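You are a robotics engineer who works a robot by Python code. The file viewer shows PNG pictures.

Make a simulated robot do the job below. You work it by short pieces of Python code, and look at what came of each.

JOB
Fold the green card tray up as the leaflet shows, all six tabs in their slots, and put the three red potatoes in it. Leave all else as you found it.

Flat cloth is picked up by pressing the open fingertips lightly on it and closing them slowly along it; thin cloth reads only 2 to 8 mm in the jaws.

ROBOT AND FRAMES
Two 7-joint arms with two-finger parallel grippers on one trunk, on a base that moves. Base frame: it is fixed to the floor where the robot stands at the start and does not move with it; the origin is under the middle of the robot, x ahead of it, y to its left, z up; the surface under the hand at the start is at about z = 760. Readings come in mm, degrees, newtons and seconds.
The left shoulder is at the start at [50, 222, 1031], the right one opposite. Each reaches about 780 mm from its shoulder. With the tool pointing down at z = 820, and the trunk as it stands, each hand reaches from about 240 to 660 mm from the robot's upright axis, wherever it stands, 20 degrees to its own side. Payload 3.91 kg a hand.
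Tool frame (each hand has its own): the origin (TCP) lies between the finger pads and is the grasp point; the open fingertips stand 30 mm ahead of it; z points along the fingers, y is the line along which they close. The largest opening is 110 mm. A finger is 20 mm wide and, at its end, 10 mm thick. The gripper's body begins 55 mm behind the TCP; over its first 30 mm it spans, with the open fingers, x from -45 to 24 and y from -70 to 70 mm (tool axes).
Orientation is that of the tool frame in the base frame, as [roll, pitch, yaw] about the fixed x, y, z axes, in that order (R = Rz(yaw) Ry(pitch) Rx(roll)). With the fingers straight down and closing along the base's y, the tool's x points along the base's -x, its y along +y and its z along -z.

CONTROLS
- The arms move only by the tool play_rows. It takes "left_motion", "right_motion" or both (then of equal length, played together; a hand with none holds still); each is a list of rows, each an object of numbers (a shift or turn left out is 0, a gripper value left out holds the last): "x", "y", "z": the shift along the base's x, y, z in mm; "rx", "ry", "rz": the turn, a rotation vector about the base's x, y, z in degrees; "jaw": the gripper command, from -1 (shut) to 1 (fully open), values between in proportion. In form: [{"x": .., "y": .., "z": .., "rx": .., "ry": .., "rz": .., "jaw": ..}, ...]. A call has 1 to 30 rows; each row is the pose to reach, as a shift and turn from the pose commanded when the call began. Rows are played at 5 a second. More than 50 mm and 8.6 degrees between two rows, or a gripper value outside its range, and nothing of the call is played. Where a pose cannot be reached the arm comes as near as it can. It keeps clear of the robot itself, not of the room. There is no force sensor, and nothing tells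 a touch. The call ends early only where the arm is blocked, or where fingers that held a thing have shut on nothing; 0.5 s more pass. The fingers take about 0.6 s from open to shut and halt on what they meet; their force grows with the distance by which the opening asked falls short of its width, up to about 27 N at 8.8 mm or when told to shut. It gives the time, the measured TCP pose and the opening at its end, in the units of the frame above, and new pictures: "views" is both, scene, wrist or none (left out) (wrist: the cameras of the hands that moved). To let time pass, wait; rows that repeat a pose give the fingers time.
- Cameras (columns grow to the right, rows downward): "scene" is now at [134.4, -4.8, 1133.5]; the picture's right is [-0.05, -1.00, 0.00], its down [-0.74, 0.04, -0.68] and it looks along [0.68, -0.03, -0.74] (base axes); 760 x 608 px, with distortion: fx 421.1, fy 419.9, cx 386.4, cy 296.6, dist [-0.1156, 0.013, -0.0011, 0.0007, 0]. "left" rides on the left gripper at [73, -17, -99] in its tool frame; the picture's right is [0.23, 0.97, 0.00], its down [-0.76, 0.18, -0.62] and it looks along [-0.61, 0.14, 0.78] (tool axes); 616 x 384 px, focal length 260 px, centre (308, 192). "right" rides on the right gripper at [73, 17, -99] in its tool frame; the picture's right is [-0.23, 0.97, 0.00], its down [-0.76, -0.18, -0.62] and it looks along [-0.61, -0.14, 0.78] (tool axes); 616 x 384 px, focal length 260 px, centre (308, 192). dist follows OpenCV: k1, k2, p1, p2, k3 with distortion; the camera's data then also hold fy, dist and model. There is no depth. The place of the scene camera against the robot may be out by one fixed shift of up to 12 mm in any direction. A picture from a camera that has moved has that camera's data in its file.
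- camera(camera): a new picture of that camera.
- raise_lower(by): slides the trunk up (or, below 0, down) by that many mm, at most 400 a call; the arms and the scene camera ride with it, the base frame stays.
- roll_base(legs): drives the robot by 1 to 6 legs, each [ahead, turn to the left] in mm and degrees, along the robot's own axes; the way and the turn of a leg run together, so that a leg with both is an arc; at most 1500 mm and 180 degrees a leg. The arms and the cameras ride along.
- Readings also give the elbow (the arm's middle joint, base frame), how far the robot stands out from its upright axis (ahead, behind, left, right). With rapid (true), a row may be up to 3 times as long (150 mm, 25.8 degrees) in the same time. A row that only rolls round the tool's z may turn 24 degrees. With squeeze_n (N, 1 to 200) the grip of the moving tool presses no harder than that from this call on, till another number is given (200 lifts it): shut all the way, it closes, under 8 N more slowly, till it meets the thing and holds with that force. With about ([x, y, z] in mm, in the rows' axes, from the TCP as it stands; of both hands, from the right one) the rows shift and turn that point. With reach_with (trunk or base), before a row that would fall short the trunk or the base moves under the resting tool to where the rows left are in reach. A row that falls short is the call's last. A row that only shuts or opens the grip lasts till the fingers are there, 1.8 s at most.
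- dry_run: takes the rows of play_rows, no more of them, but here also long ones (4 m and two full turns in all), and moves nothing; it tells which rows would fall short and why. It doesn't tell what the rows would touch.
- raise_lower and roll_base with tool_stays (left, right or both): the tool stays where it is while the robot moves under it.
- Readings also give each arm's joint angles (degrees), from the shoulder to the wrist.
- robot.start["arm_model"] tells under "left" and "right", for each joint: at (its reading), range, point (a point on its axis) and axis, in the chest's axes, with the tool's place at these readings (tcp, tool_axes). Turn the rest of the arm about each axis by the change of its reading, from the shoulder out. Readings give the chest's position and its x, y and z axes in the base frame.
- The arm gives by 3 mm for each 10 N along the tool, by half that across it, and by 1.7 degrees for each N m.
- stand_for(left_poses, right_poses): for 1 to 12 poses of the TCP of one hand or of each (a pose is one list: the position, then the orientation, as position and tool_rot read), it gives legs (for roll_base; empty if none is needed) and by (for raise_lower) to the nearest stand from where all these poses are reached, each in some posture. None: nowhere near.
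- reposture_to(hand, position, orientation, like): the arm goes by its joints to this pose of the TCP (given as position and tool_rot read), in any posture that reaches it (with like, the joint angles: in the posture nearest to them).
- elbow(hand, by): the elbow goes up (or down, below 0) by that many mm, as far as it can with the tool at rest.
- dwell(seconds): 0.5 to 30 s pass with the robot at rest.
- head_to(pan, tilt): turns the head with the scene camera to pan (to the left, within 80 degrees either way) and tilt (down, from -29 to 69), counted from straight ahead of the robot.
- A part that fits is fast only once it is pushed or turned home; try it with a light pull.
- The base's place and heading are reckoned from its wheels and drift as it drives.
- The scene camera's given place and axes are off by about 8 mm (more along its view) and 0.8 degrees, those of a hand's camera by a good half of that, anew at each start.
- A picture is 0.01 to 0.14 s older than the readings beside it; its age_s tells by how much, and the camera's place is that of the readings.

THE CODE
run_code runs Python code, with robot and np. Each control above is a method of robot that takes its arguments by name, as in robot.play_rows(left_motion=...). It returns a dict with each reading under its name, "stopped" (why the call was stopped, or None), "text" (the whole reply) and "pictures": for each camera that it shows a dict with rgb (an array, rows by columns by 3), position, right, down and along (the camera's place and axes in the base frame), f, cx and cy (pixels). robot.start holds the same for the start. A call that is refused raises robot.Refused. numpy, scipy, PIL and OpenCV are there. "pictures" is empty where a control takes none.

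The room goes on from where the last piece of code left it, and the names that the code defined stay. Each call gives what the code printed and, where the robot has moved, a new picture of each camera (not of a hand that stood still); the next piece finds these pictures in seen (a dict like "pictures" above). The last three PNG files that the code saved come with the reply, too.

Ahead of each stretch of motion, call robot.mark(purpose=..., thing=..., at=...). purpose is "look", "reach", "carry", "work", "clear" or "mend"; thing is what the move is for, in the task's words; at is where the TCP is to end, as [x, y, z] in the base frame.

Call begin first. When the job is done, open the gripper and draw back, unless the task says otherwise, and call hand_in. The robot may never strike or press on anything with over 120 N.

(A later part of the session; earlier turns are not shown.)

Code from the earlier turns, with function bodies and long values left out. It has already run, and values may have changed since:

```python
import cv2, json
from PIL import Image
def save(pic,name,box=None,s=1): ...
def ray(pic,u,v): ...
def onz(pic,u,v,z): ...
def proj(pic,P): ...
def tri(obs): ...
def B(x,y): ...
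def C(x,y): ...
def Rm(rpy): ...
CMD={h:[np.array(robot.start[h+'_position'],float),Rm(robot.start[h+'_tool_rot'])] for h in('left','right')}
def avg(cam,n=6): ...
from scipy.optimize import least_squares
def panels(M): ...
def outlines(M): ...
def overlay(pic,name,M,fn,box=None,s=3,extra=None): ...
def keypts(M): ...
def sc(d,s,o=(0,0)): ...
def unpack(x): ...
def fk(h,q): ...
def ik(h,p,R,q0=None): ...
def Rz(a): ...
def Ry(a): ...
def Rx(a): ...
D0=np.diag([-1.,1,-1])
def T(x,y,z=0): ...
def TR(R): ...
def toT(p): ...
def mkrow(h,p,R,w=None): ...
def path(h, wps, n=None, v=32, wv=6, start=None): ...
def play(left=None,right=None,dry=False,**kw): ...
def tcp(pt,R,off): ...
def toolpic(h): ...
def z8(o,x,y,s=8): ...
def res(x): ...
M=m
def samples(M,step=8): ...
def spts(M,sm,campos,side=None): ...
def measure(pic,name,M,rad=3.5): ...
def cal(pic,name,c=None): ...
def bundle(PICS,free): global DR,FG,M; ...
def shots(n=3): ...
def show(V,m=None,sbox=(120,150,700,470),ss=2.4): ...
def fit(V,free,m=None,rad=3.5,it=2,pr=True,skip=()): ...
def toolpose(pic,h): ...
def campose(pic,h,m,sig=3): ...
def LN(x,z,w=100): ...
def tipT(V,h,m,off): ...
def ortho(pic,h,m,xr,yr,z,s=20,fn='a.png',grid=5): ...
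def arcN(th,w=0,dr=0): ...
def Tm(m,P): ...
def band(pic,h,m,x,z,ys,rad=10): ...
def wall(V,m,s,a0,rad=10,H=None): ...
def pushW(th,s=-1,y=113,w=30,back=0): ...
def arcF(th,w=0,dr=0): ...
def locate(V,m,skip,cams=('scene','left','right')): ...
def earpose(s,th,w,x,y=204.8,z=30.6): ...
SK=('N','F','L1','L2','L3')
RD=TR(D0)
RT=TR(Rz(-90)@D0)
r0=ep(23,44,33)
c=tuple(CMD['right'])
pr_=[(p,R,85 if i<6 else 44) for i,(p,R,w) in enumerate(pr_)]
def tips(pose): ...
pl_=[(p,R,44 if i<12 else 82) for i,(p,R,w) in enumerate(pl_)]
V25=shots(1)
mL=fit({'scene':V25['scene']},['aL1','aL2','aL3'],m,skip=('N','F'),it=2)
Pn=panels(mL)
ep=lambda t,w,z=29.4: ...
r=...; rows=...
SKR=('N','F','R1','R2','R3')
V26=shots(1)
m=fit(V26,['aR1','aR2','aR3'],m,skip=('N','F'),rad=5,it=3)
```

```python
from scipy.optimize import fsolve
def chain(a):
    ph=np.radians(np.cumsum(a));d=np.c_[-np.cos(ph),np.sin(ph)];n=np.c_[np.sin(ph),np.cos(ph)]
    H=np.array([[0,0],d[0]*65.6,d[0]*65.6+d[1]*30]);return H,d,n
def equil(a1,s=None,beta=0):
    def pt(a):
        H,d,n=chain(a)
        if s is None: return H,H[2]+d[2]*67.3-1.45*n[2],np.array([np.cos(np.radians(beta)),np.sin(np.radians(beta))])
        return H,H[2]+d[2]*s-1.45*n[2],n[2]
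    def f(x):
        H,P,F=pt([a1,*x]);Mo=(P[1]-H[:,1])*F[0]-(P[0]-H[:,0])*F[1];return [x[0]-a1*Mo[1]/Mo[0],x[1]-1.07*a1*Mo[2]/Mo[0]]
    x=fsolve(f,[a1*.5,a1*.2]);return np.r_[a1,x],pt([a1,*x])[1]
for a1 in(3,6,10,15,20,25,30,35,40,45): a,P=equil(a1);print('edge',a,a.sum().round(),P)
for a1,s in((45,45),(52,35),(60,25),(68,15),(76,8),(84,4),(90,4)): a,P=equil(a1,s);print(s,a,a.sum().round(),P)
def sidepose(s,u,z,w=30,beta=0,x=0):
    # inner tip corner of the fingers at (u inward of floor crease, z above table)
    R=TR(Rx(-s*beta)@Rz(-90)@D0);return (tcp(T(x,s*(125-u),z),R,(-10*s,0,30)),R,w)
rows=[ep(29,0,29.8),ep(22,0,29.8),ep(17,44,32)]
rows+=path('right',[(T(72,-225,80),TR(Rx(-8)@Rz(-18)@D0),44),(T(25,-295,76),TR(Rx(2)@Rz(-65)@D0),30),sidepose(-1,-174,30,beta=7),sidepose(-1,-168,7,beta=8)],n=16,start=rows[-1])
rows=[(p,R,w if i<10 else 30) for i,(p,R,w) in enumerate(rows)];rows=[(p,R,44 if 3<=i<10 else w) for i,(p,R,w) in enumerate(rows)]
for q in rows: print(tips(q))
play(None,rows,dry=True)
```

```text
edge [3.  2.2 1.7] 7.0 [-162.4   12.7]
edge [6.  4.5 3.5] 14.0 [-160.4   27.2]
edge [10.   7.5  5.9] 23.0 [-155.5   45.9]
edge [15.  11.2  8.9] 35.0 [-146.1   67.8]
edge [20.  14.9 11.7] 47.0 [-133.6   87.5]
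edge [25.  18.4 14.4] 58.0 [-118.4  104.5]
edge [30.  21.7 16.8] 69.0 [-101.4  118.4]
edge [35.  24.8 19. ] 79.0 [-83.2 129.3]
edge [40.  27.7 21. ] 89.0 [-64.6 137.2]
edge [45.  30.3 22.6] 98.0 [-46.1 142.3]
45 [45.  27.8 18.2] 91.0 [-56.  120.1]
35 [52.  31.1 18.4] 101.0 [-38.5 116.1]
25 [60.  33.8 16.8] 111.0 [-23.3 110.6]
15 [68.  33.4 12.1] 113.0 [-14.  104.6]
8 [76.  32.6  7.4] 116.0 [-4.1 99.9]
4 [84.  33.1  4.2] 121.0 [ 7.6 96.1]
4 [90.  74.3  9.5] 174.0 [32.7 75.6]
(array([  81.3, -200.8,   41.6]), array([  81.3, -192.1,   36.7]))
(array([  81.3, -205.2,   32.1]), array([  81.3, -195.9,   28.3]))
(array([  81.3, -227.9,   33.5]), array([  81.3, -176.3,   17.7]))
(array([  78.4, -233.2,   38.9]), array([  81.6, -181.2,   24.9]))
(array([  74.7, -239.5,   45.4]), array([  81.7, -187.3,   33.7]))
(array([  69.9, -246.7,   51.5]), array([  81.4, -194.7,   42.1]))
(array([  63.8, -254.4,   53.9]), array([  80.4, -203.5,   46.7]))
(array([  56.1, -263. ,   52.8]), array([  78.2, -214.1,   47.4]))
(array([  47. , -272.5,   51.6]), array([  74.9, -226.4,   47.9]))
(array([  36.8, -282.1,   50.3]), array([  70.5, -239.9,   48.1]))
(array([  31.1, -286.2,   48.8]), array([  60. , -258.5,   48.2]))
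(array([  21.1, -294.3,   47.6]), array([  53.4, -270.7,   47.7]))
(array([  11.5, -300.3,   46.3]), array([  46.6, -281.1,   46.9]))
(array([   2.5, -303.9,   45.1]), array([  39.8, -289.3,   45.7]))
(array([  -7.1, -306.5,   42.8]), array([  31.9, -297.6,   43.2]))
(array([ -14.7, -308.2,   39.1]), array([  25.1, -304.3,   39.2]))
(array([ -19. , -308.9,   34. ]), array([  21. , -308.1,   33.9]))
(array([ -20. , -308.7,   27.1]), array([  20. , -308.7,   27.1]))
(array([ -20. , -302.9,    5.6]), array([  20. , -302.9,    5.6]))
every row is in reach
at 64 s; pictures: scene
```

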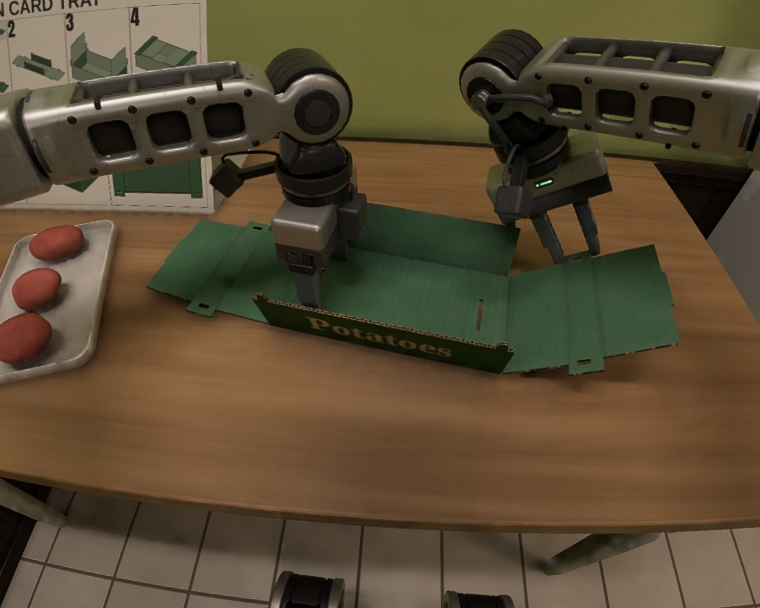

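```python
rows=[ep(29,0,29.8),ep(22,0,29.8),ep(17,44,32)]
rows+=path('right',[(T(72,-225,84),TR(Rx(-8)@Rz(-18)@D0),44),(T(25,-297,80),TR(Rx(2)@Rz(-62)@D0),30),(T(2,-314,52),TR(Rx(7)@Rz(-86)@D0),30),sidepose(-1,-168,7,beta=8)],n=16,start=rows[-1])
rows=[(p,R,w if i<3 else 44 if i<10 else 30) for i,(p,R,w) in enumerate(rows)]
robot.mark(purpose='reach',thing='right end wall of the green card tray',at=list(rows[-1][0]))
r=play(None,rows)
V27=shots(1);m=locate(V27,dict(m,aR1=11,aR2=0,aR3=0),SKR,('scene','left'))
def scan(pic,h,m,k,vals,pan):
    E=outlines(m);best=[]
    for v in vals:
        z=measure(pic,h,dict(m,**{k:v}),2.5);best.append(sum(E[int(i)][0] in pan for i in z[:,0]) if len(z) else 0)
    return vals[int(np.argmax(best))]
m['aR1']=scan(V27['scene'],'scene',m,'aR1',np.arange(4,20,1.),('R1','R2','R3'))
m=fit({'scene':V27['scene']},['aR1'],m,skip=('N','F'),rad=5,it=3)
show(V27,m,(100,100,760,440),2.2)
```

```text
left T [ 0.1 80.1 32.7] err(T) [0.1 0.1 5.7] rot [ 0. -0. -0.] w 82.4 q [ 83.  31. -90.  92.  84. -87. -36.]
right T [  -0.3 -307.6   36.5] err(T) [-0.3 -0.5  1.2] rot [ 0.1 -0.1 -0.2] w 29.8 q [  91.   65. -100.  109.  -88.   75.  -38.]
t 68.8
{'scene': 59, 'left': 16} 0.54 {'cx': (606.36, 0.45), 'cy': (-56.96, 0.45), 'yaw': (-17.71, 0.1)}
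{'scene': 107} 0.74 {'aR1': (8.72, 0.16)}
at 69 s; pictures: scene, right, a.png, b.png, c.png
```

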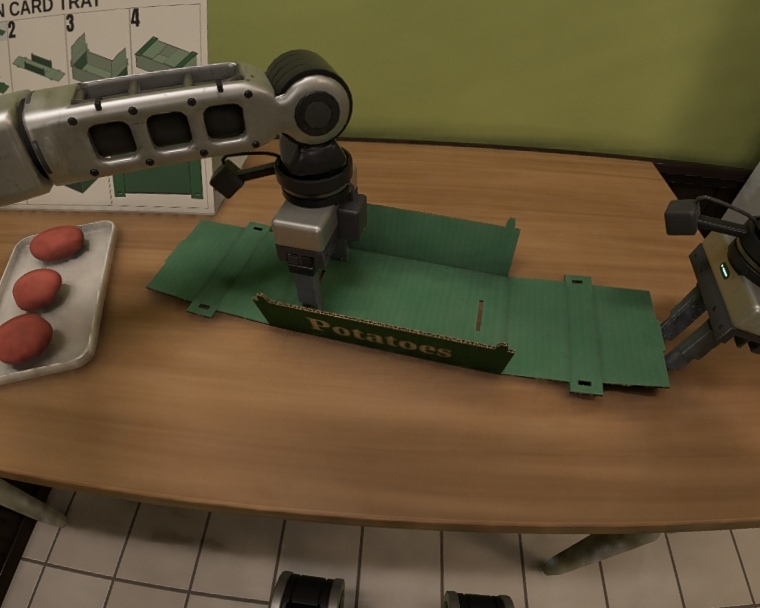

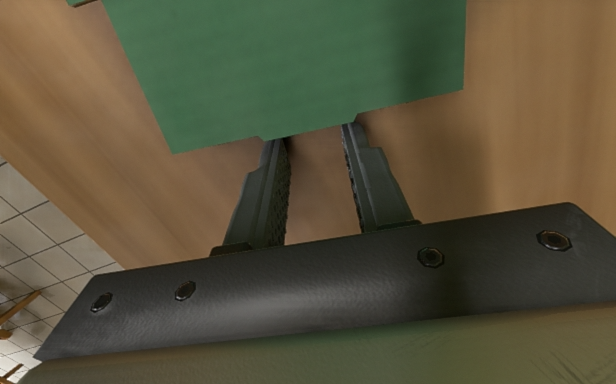

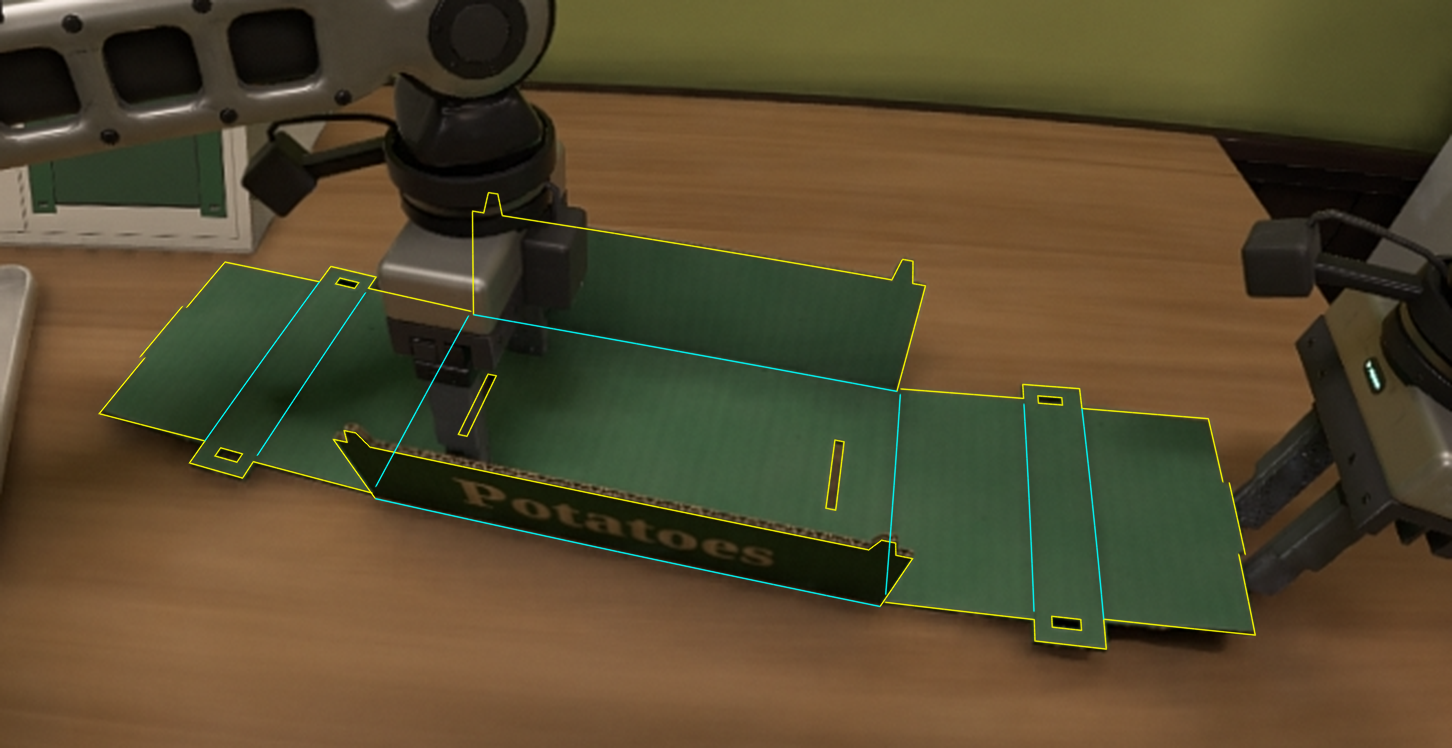

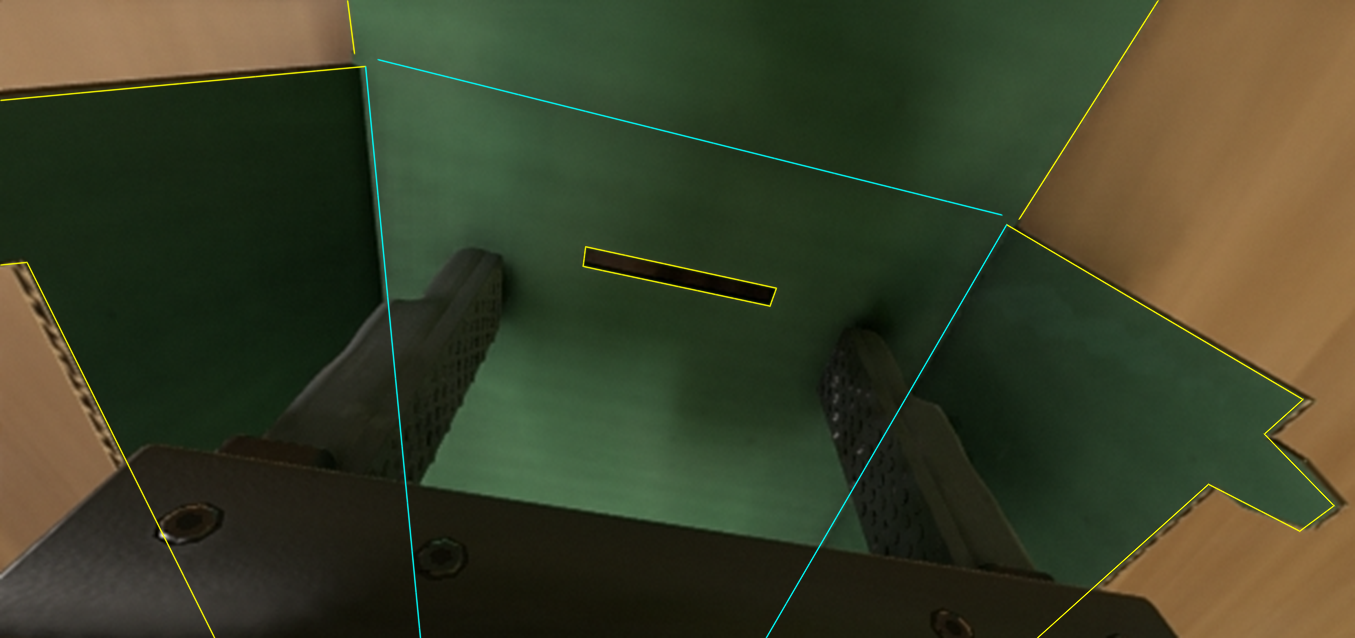

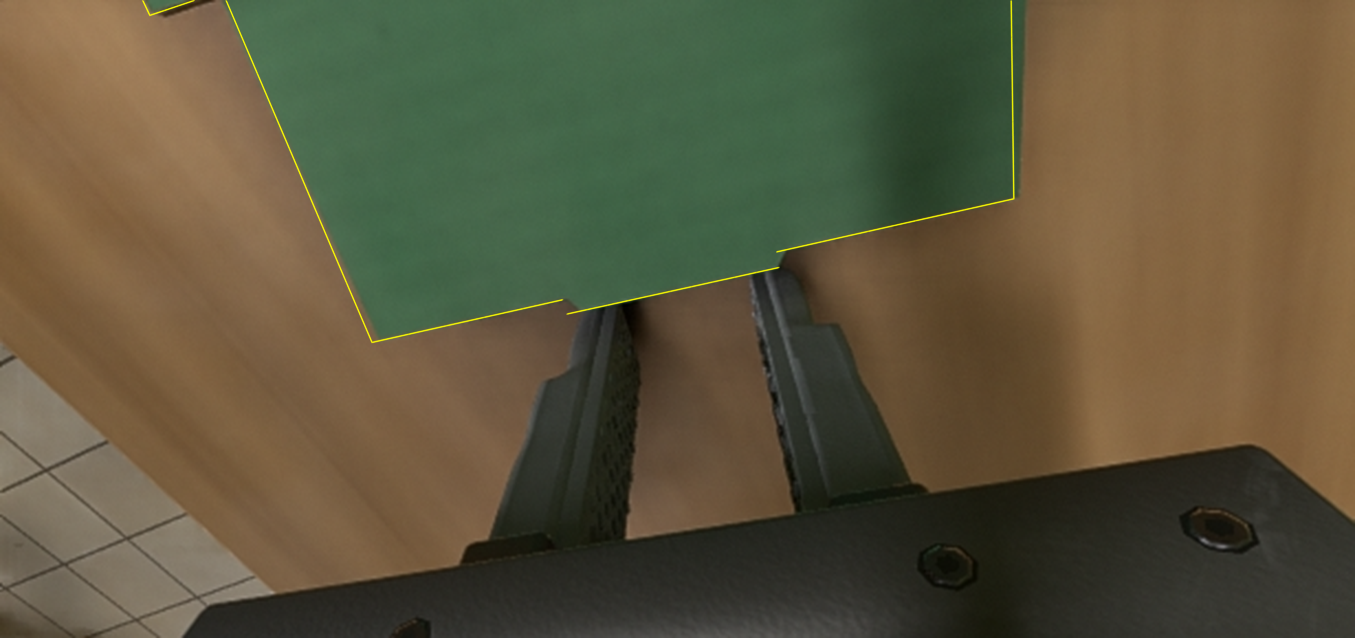

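```python
M.update(cx=606.35,cy=-56.97,yaw=-17.7,He=65.6,Hi=64.3,s0=7.3,s1=19.8);m.update(He=65.6,Hi=64.3,s0=7.3,s1=19.8)
RAISE=[(-160,9,8),(-154,22,8),(-143,45,8),(-124,71,7),(-97,92,5),(-66,101,3),(-35,103,1),(-10,101,0),(7,97,0),(16,95,0)]
rows=[sidepose(-1,u,z,30,b) for u,z,b in RAISE]
robot.mark(purpose='work',thing='right end wall of the green card tray',at=list(rows[-1][0]))
r=play(None,rows)
V28=shots(2);m=locate(V28,dict(m,aR1=88,aR2=35,aR3=4),SKR,('scene','left'))
show(V28,m,(200,60,700,420),2.8)
```

```text
left T [ 1.5 80.7 33.3] err(T) [1.  0.7 6.3] rot [ 0.1 -0.  -0. ] w 82.4 q [ 84.  31. -90.  92.  84. -87. -36.]
right T [   0.1 -119.7  125.7] err(T) [ 0.1 -0.7  0.7] rot [-0.3  0.1 -0.2] w 29.8 q [102.  28. -97.  97. -79.  87. -13.]
t 71.1
{'scene': 54, 'left': 15} 0.57 {'cx': (606.87, 0.45), 'cy': (-55.26, 0.45), 'yaw': (-17.69, 0.1)}
at 71 s; pictures: scene, right, a.png, b.png, c.png
```

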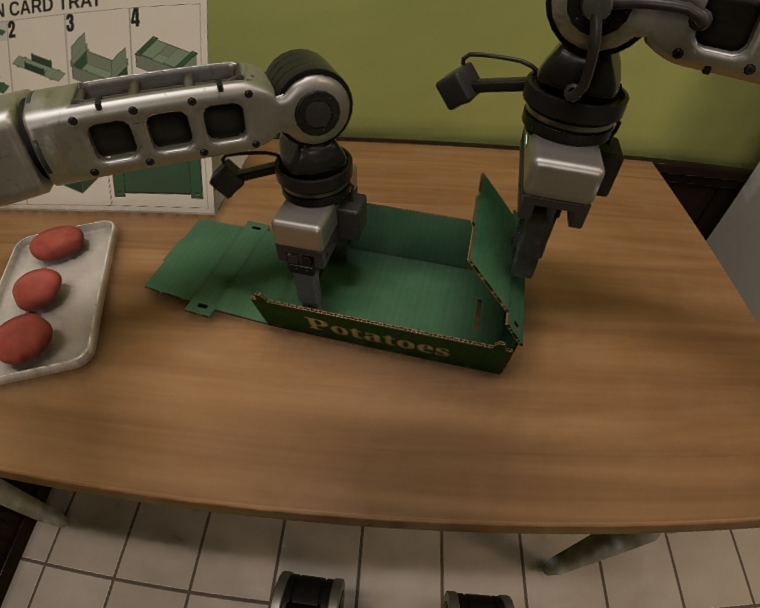

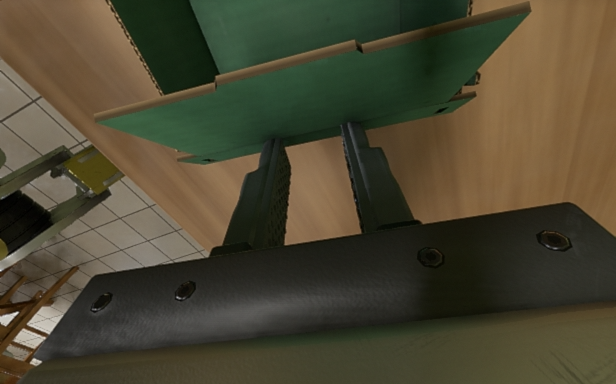

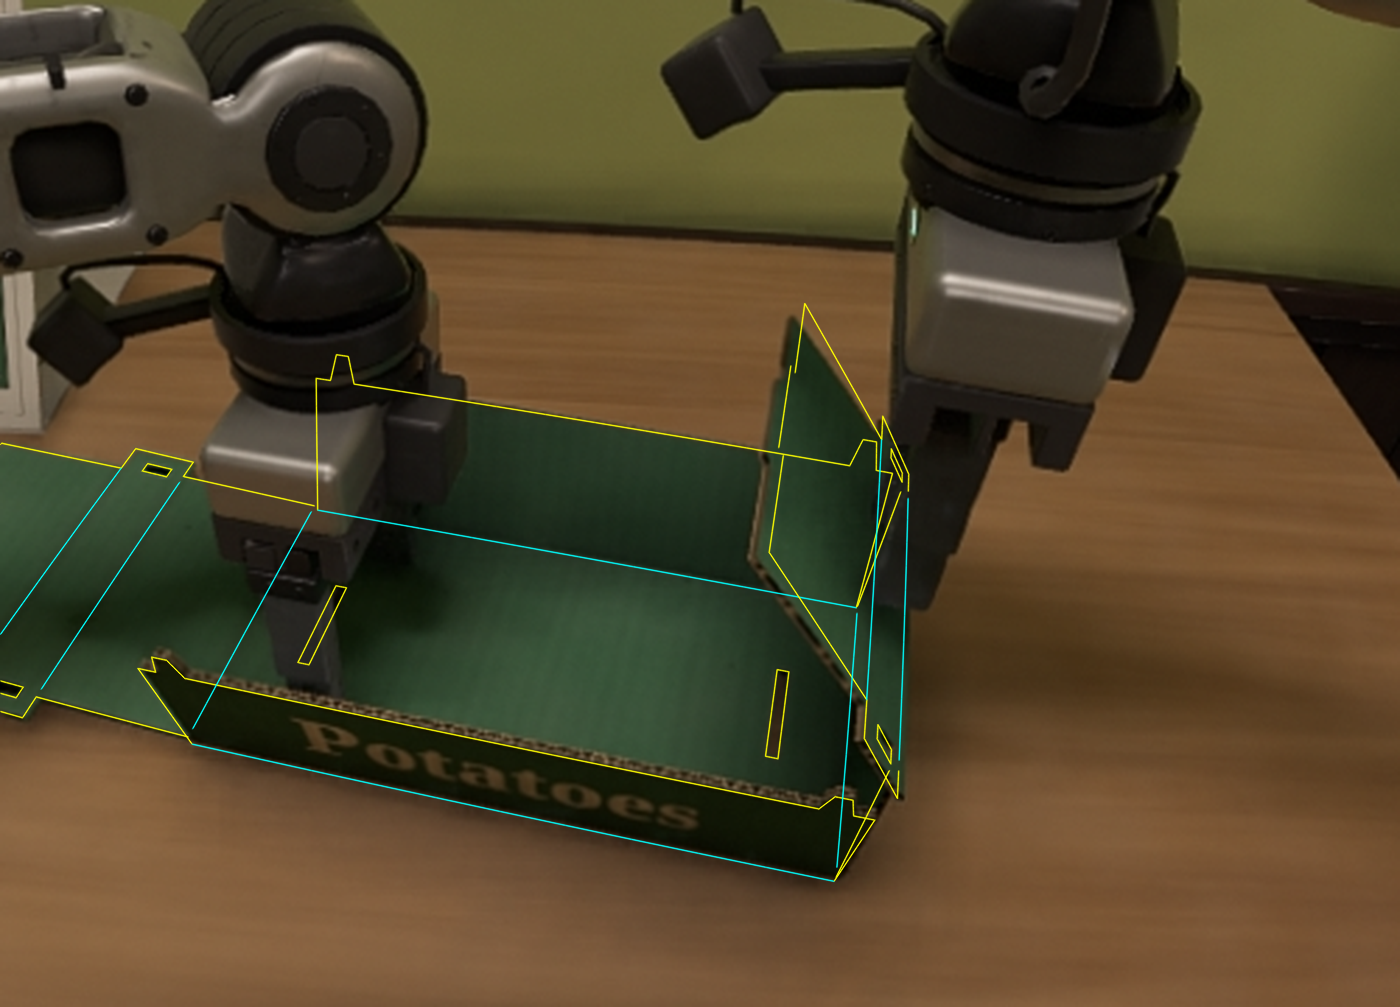

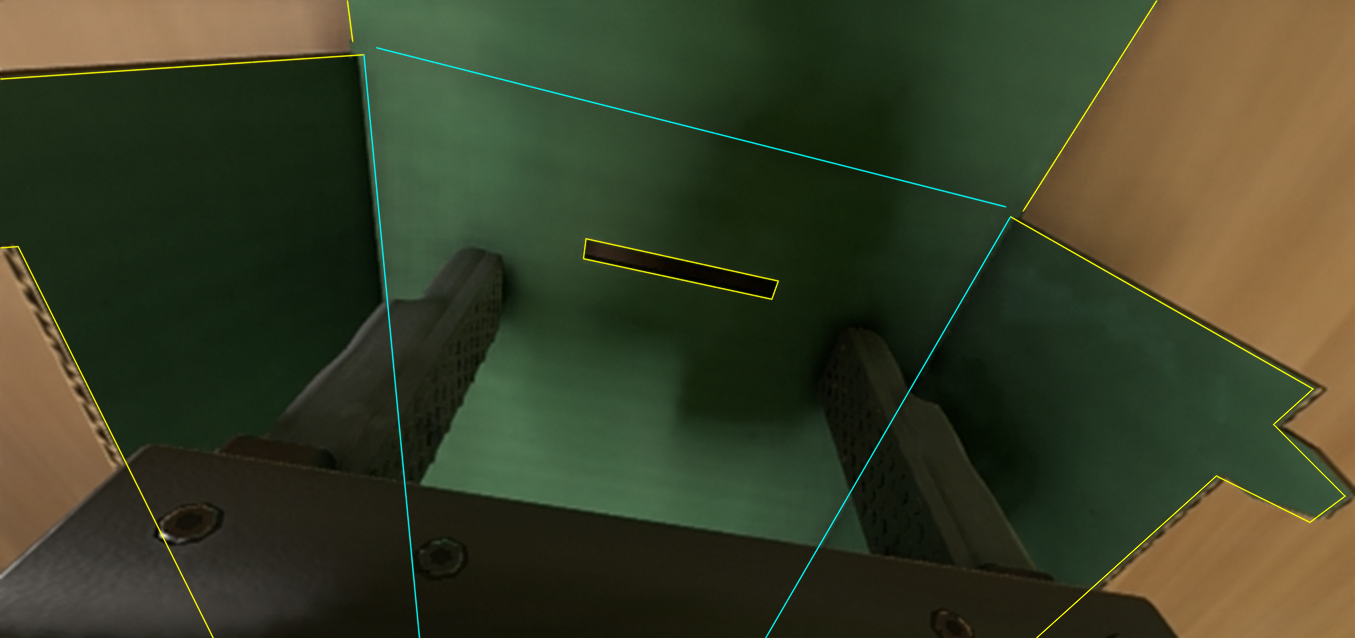

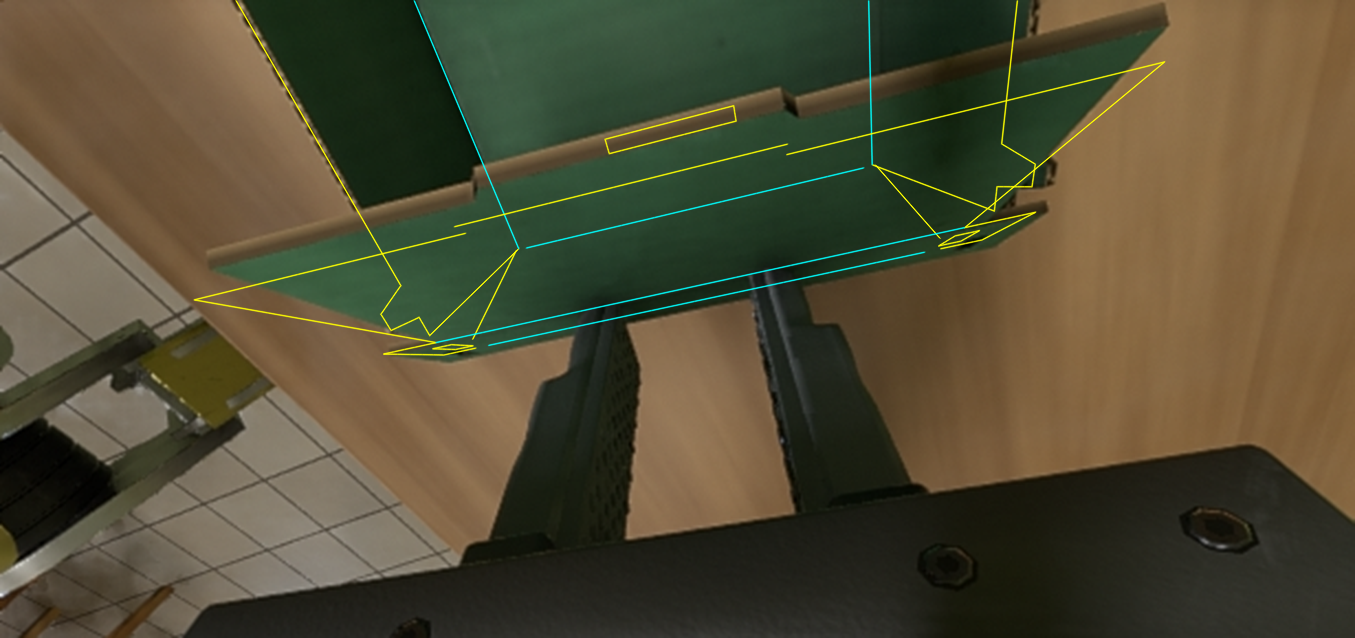

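```python
def pp(m,p,a,b,side=-1):
    O,e1,e2,n=panels(m)[p];return O+a*e1+b*e2+side*n*m['t']/2
def fitpts(m,free,obs):
    def res(x):
        mm=dict(m);mm.update(zip(free,x));return np.concatenate([proj(q,pp(mm,*k))[0]-uv for q,k,uv in obs])
    s=least_squares(res,[m[k] for k in free]);print(dict(zip(free,s.x.round(1).tolist())),'res',s.fun.round(1));return dict(m,**dict(zip(free,s.x)))
qs=cal(V28['scene'],'scene');qr=cal(V28['right'],'right')
obs=[(qs,('R3',65.5,64.3),z8((200,60),795,316,2.8)),(qs,('R3',-65.5,64.3),z8((200,60),757,563,2.8)),(qs,('R2',-80.8,0),z8((200,60),902,797,2.8)),(qs,('R2',-80.8,30),z8((200,60),864,745,2.8)),
(qr,('R3',-65.5,64.3),z8((0,0),213,266,2.2)),(qr,('R3',65.5,64.3),z8((0,0),1168,24,2.2)),(qr,('R2',80.8,30),z8((0,0),1047,209,2.2))]
m=fitpts(m,['aR1','aR2','aR3'],obs)
overlay(V28['scene'],'scene',m,'a.png',(440,240,560,390),8);save(V28['scene'],'b.png',(440,240,560,390),8)
print(toT(V28['scene']['position']),toT(np.array(r['chest position'])+Rz(-10)@[50,222,0]),toT(np.array(r['chest position'])+Rz(-10)@[50,-222,0]))
```

```text
{'aR1': 86.9, 'aR2': 39.0, 'aR3': 4.8} res [-0.4 -1.9 -0.6 -1.4 -0.2  0.8 -0.2 -1.7 -8.5  1.7 -7.5  1.2 -6.1  0.9]
[-316.8  -68.6  371.1] [-427.9  131.   269.3] [-368.4 -309.   269.3]
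at 71 s; pictures: a.png, b.png
```

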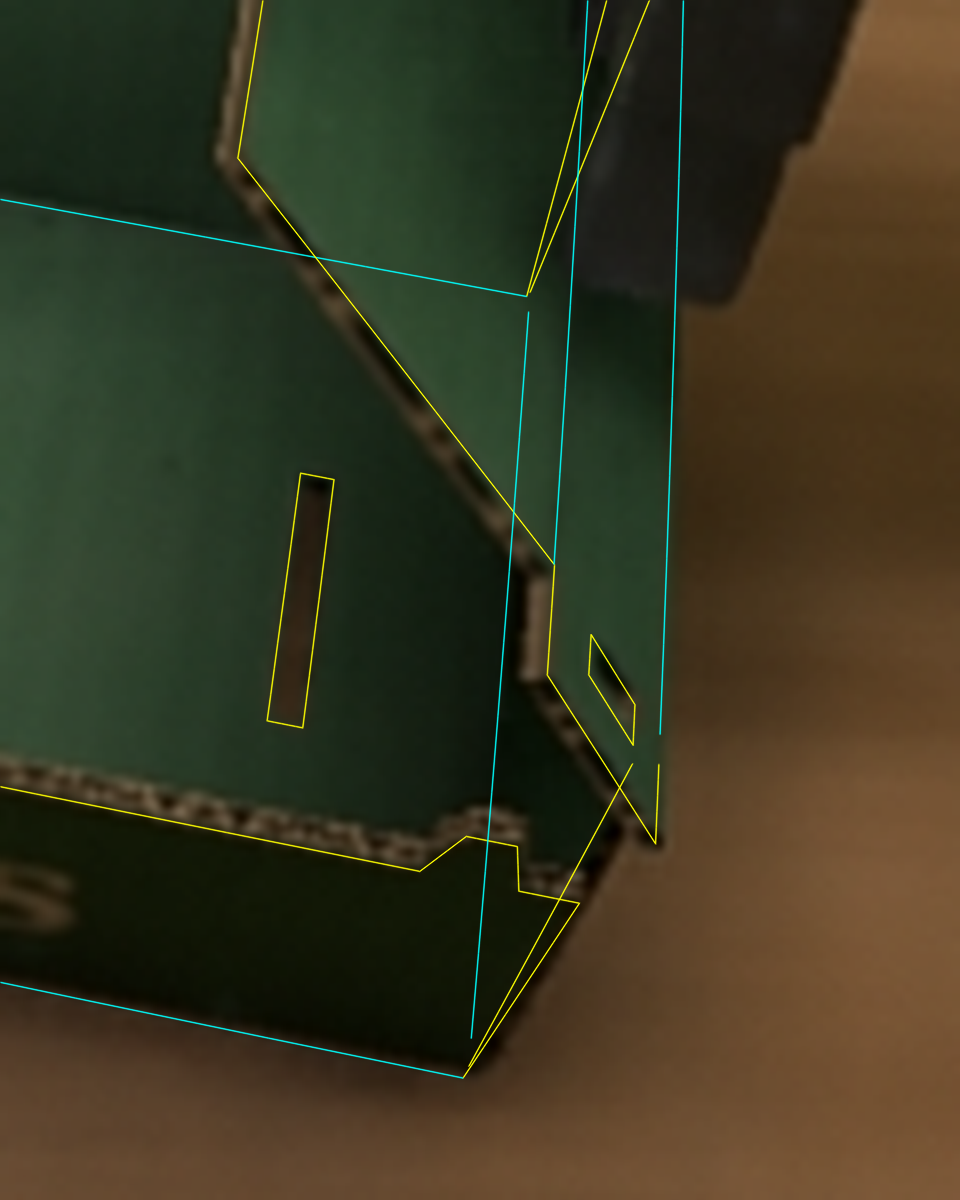

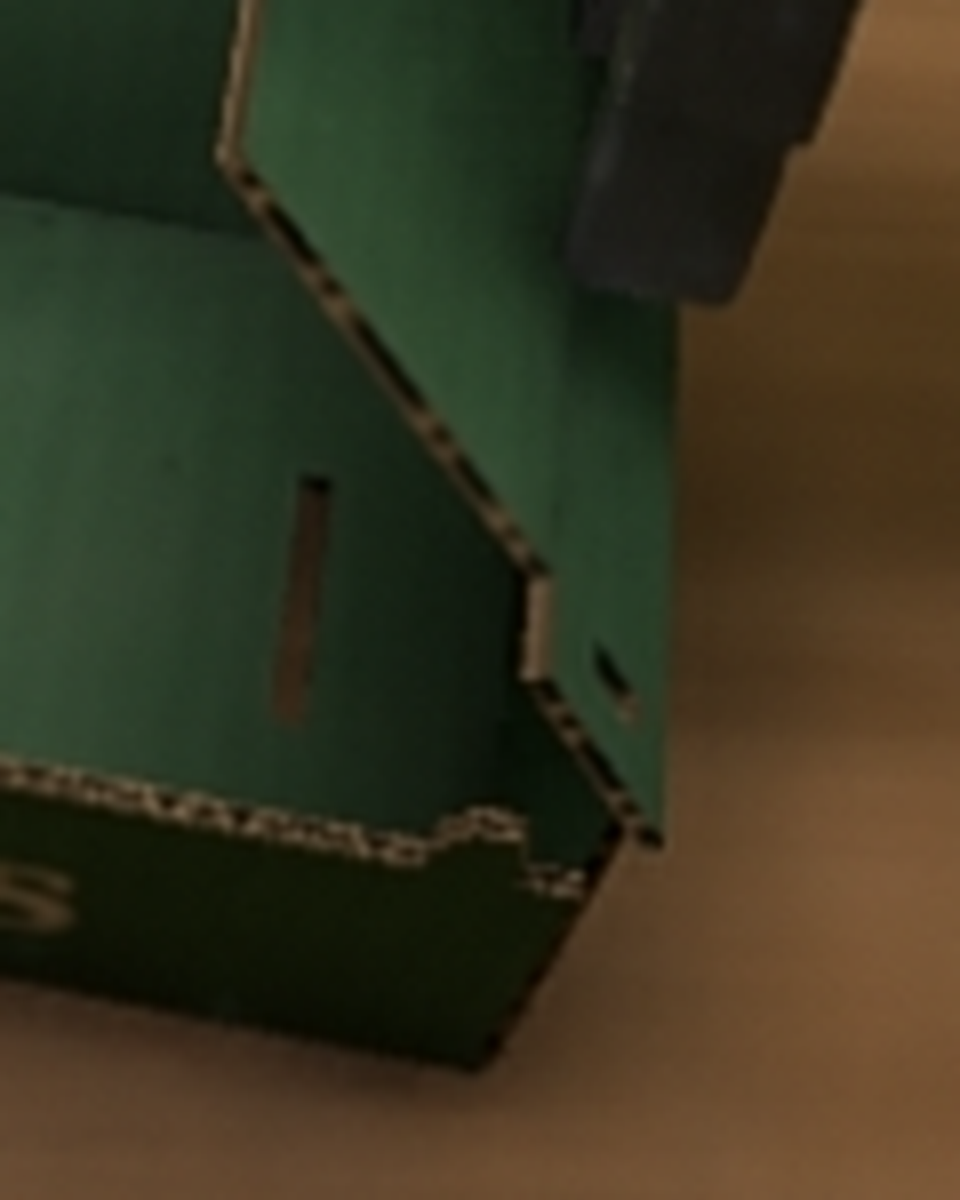

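```python
M.update(cx=m['cx'],cy=m['cy'],yaw=m['yaw']);RT=TR(Rz(-90)@D0)
rows=path('right',[(T(35,-140,140),RT,30),(T(92,-140,145),RT,30),(T(92,-95,140),RT,30),(T(80,-54,112),RT,44),(T(76,-50,90),RT,44),(T(74,-50,48),RT,44)],n=13)
rows=[(p,R,30 if i<7 else 44) for i,(p,R,w) in enumerate(rows)]
play(None,rows,dry=True)
robot.mark(purpose='reach',thing='far long wall of the green card tray',at=list(rows[-1][0]))
r=play(None,rows)
V29=shots(2);m=locate(V29,dict(m,aR1=38,aR2=17,aR3=1),SKR,('scene','left'));m=fit({'scene':V29['scene']},['aR1','aR2','aR3'],m,skip=('N','F'),rad=6,it=3)
print(tipT(V29,'right',m,(0,0,30)));wall(V29,m,1,75);wall(V29,m,-1,75.8)
show(V29,m,(200,60,700,420),2.8)
```

```text
every row is in reach
left T [ 1.4 76.9 32.8] err(T) [ 0.9 -1.4  5.8] rot [-0.  -0.2 -0.6] w 81.9 q [ 83.  31. -90.  92.  84. -87. -37.]
right T [ 74.7 -50.1  48.1] err(T) [ 0.7 -0.1  0.1] rot [ 0.1 -0.  -0.2] w 43.5 q [  92.    9. -100.   65.  -84.   82.  -26.]
t 74.1
{'scene': 43, 'left': 11} 0.67 {'cx': (599.03, 0.6), 'cy': (-55.18, 0.51), 'yaw': (-21.9, 0.16)}
{'scene': 102} 0.82 {'aR1': (36.92, 0.34), 'aR2': (22.69, 0.91), 'aR3': (5.15, 0.88)}
[ 86.3 -40.9  18.4]
scene 6 angle 75.54 res 0.1
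at 74 s; pictures: scene, right, a.png, b.png, c.png
```

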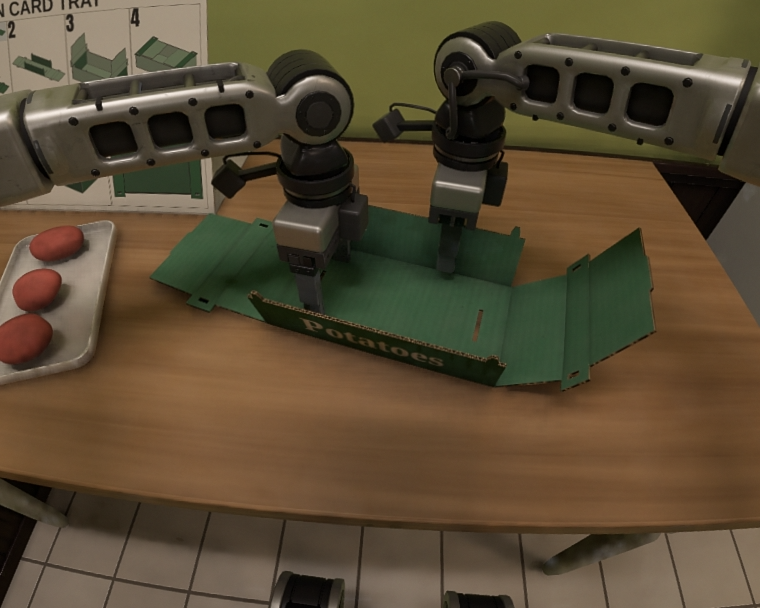

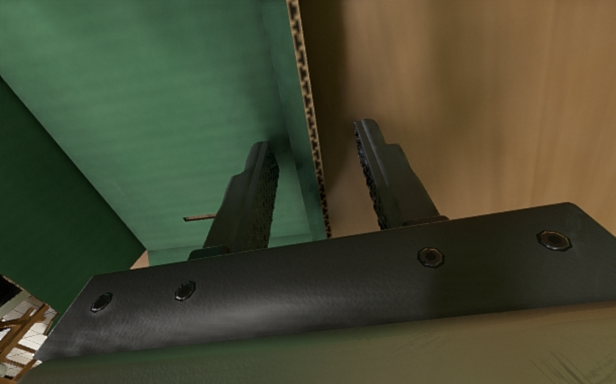

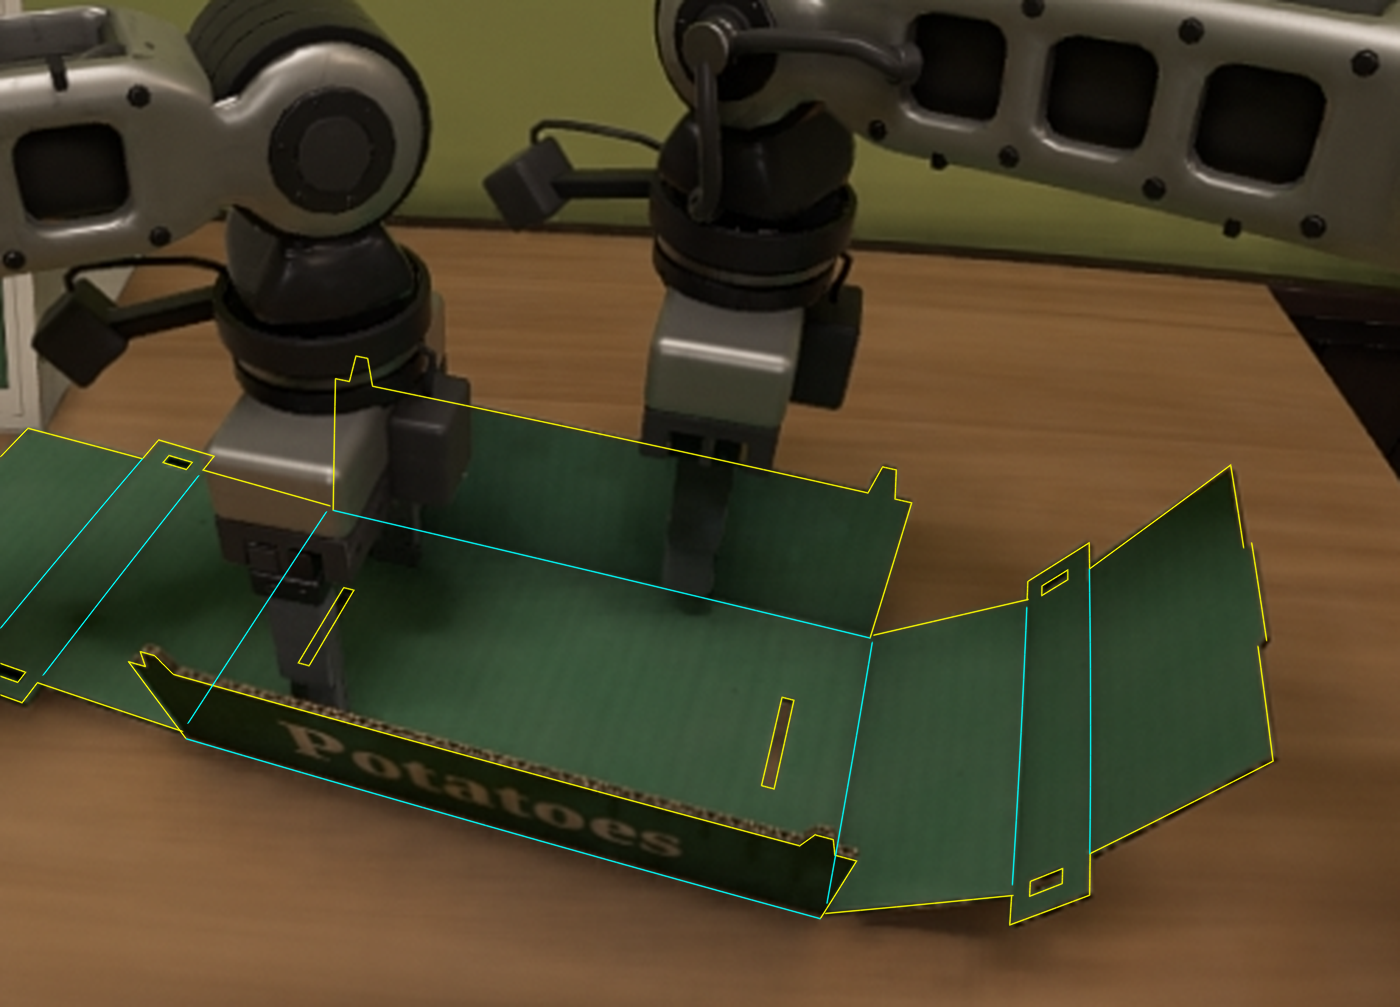

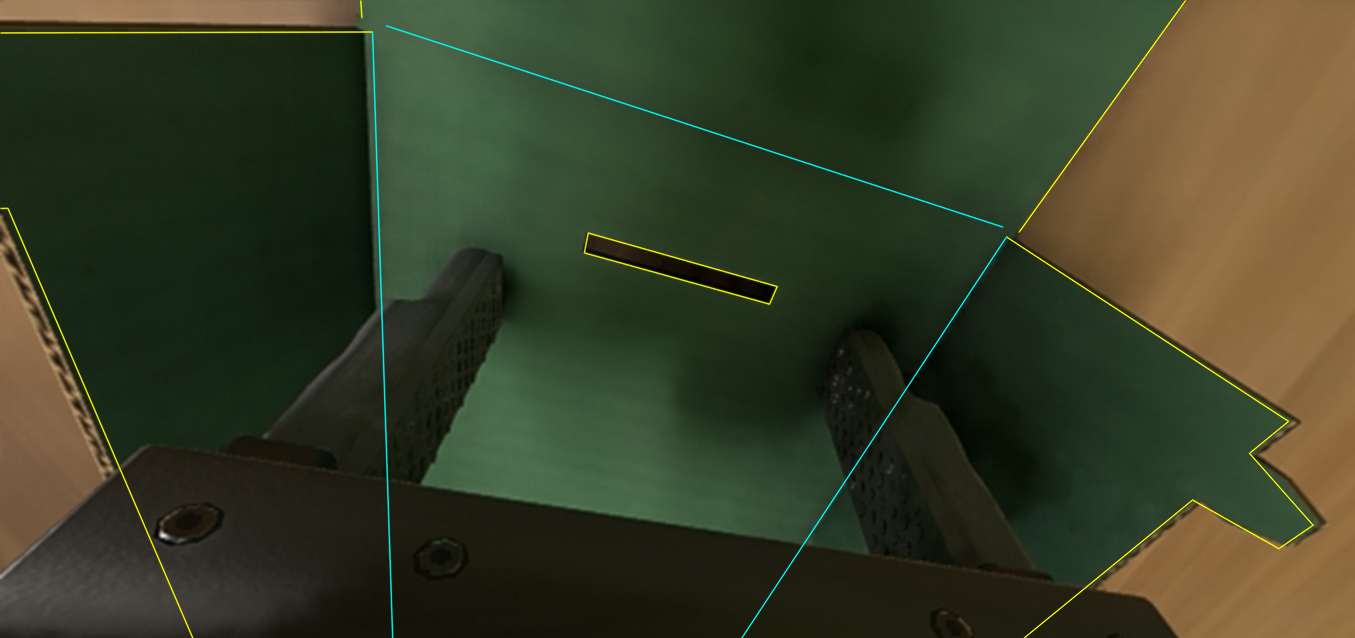

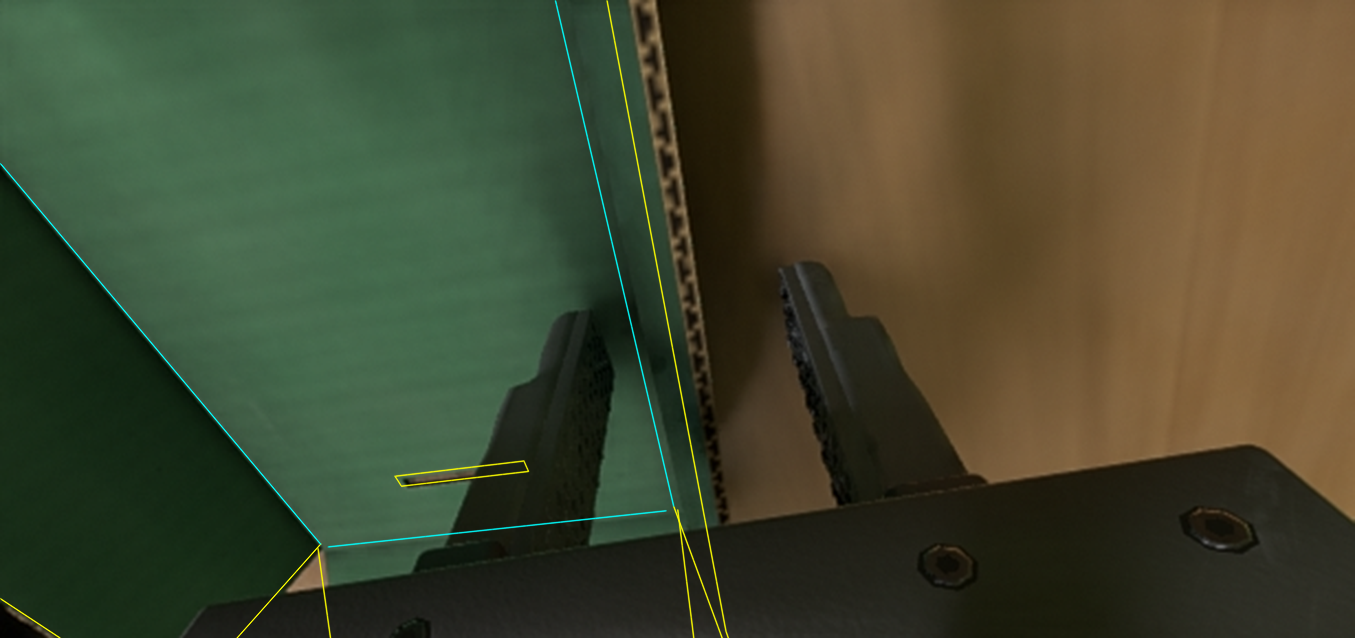

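```python
def fingers(p,R,w):
    L=[]
    for s in(-1,1):
        for sx in(-1,1):
            L+= [[p+R@[10*sx,s*w/2,30],p+R@[10*sx,s*w/2,-30]],[p+R@[10*sx,s*w/2,30],p+R@[10*sx,s*(w/2+10),30]],[p+R@[10*sx,s*(w/2+10),30],p+R@[10*sx,s*(w/2+10),10]]]
        L+=[[p+R@[-10,s*w/2,30],p+R@[10,s*w/2,30]],[p+R@[-10,s*(w/2+10),30],p+R@[10,s*(w/2+10),30]]]
    return L
def drawl(pic,h,L,fn,box,s):
    q=cal(pic,h);im=Image.fromarray(pic['rgb']).crop(box);im=np.array(im.resize((int(im.width*s),int(im.height*s)),Image.LANCZOS));im=np.clip(im*1.5,0,255).astype(np.uint8)
    for l in L: cv2.polylines(im,[(((proj(q,l)+.5-np.array(box[:2]))*s-.5)*16).astype(np.int32)],False,(255,0,255),1,cv2.LINE_AA,4)
    Image.fromarray(im).save(fn)
p,R=toolpose(V29['right'],'right');print(p,r['right_position'],V29['right'].get('d'),V29['scene'].get('d'))
drawl(V29['scene'],'scene',fingers(p,R,43.5),'a.png',(400,190,500,290),10)
p,R=toolpose(V28['right'],'right')
drawl(V28['scene'],'scene',fingers(p,R,29.8),'b.png',(480,190,580,290),10)
overlay(V29['right'],'right',m,'c.png',(100,150,360,290),5.5)
```

```text
[ 663.7 -126.1  808.4] [662.8, -125.7, 807.6] None [-0.3  0.4  0.8 -0.   0.1 -0.1]
at 74 s; pictures: a.png, b.png, c.png
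```

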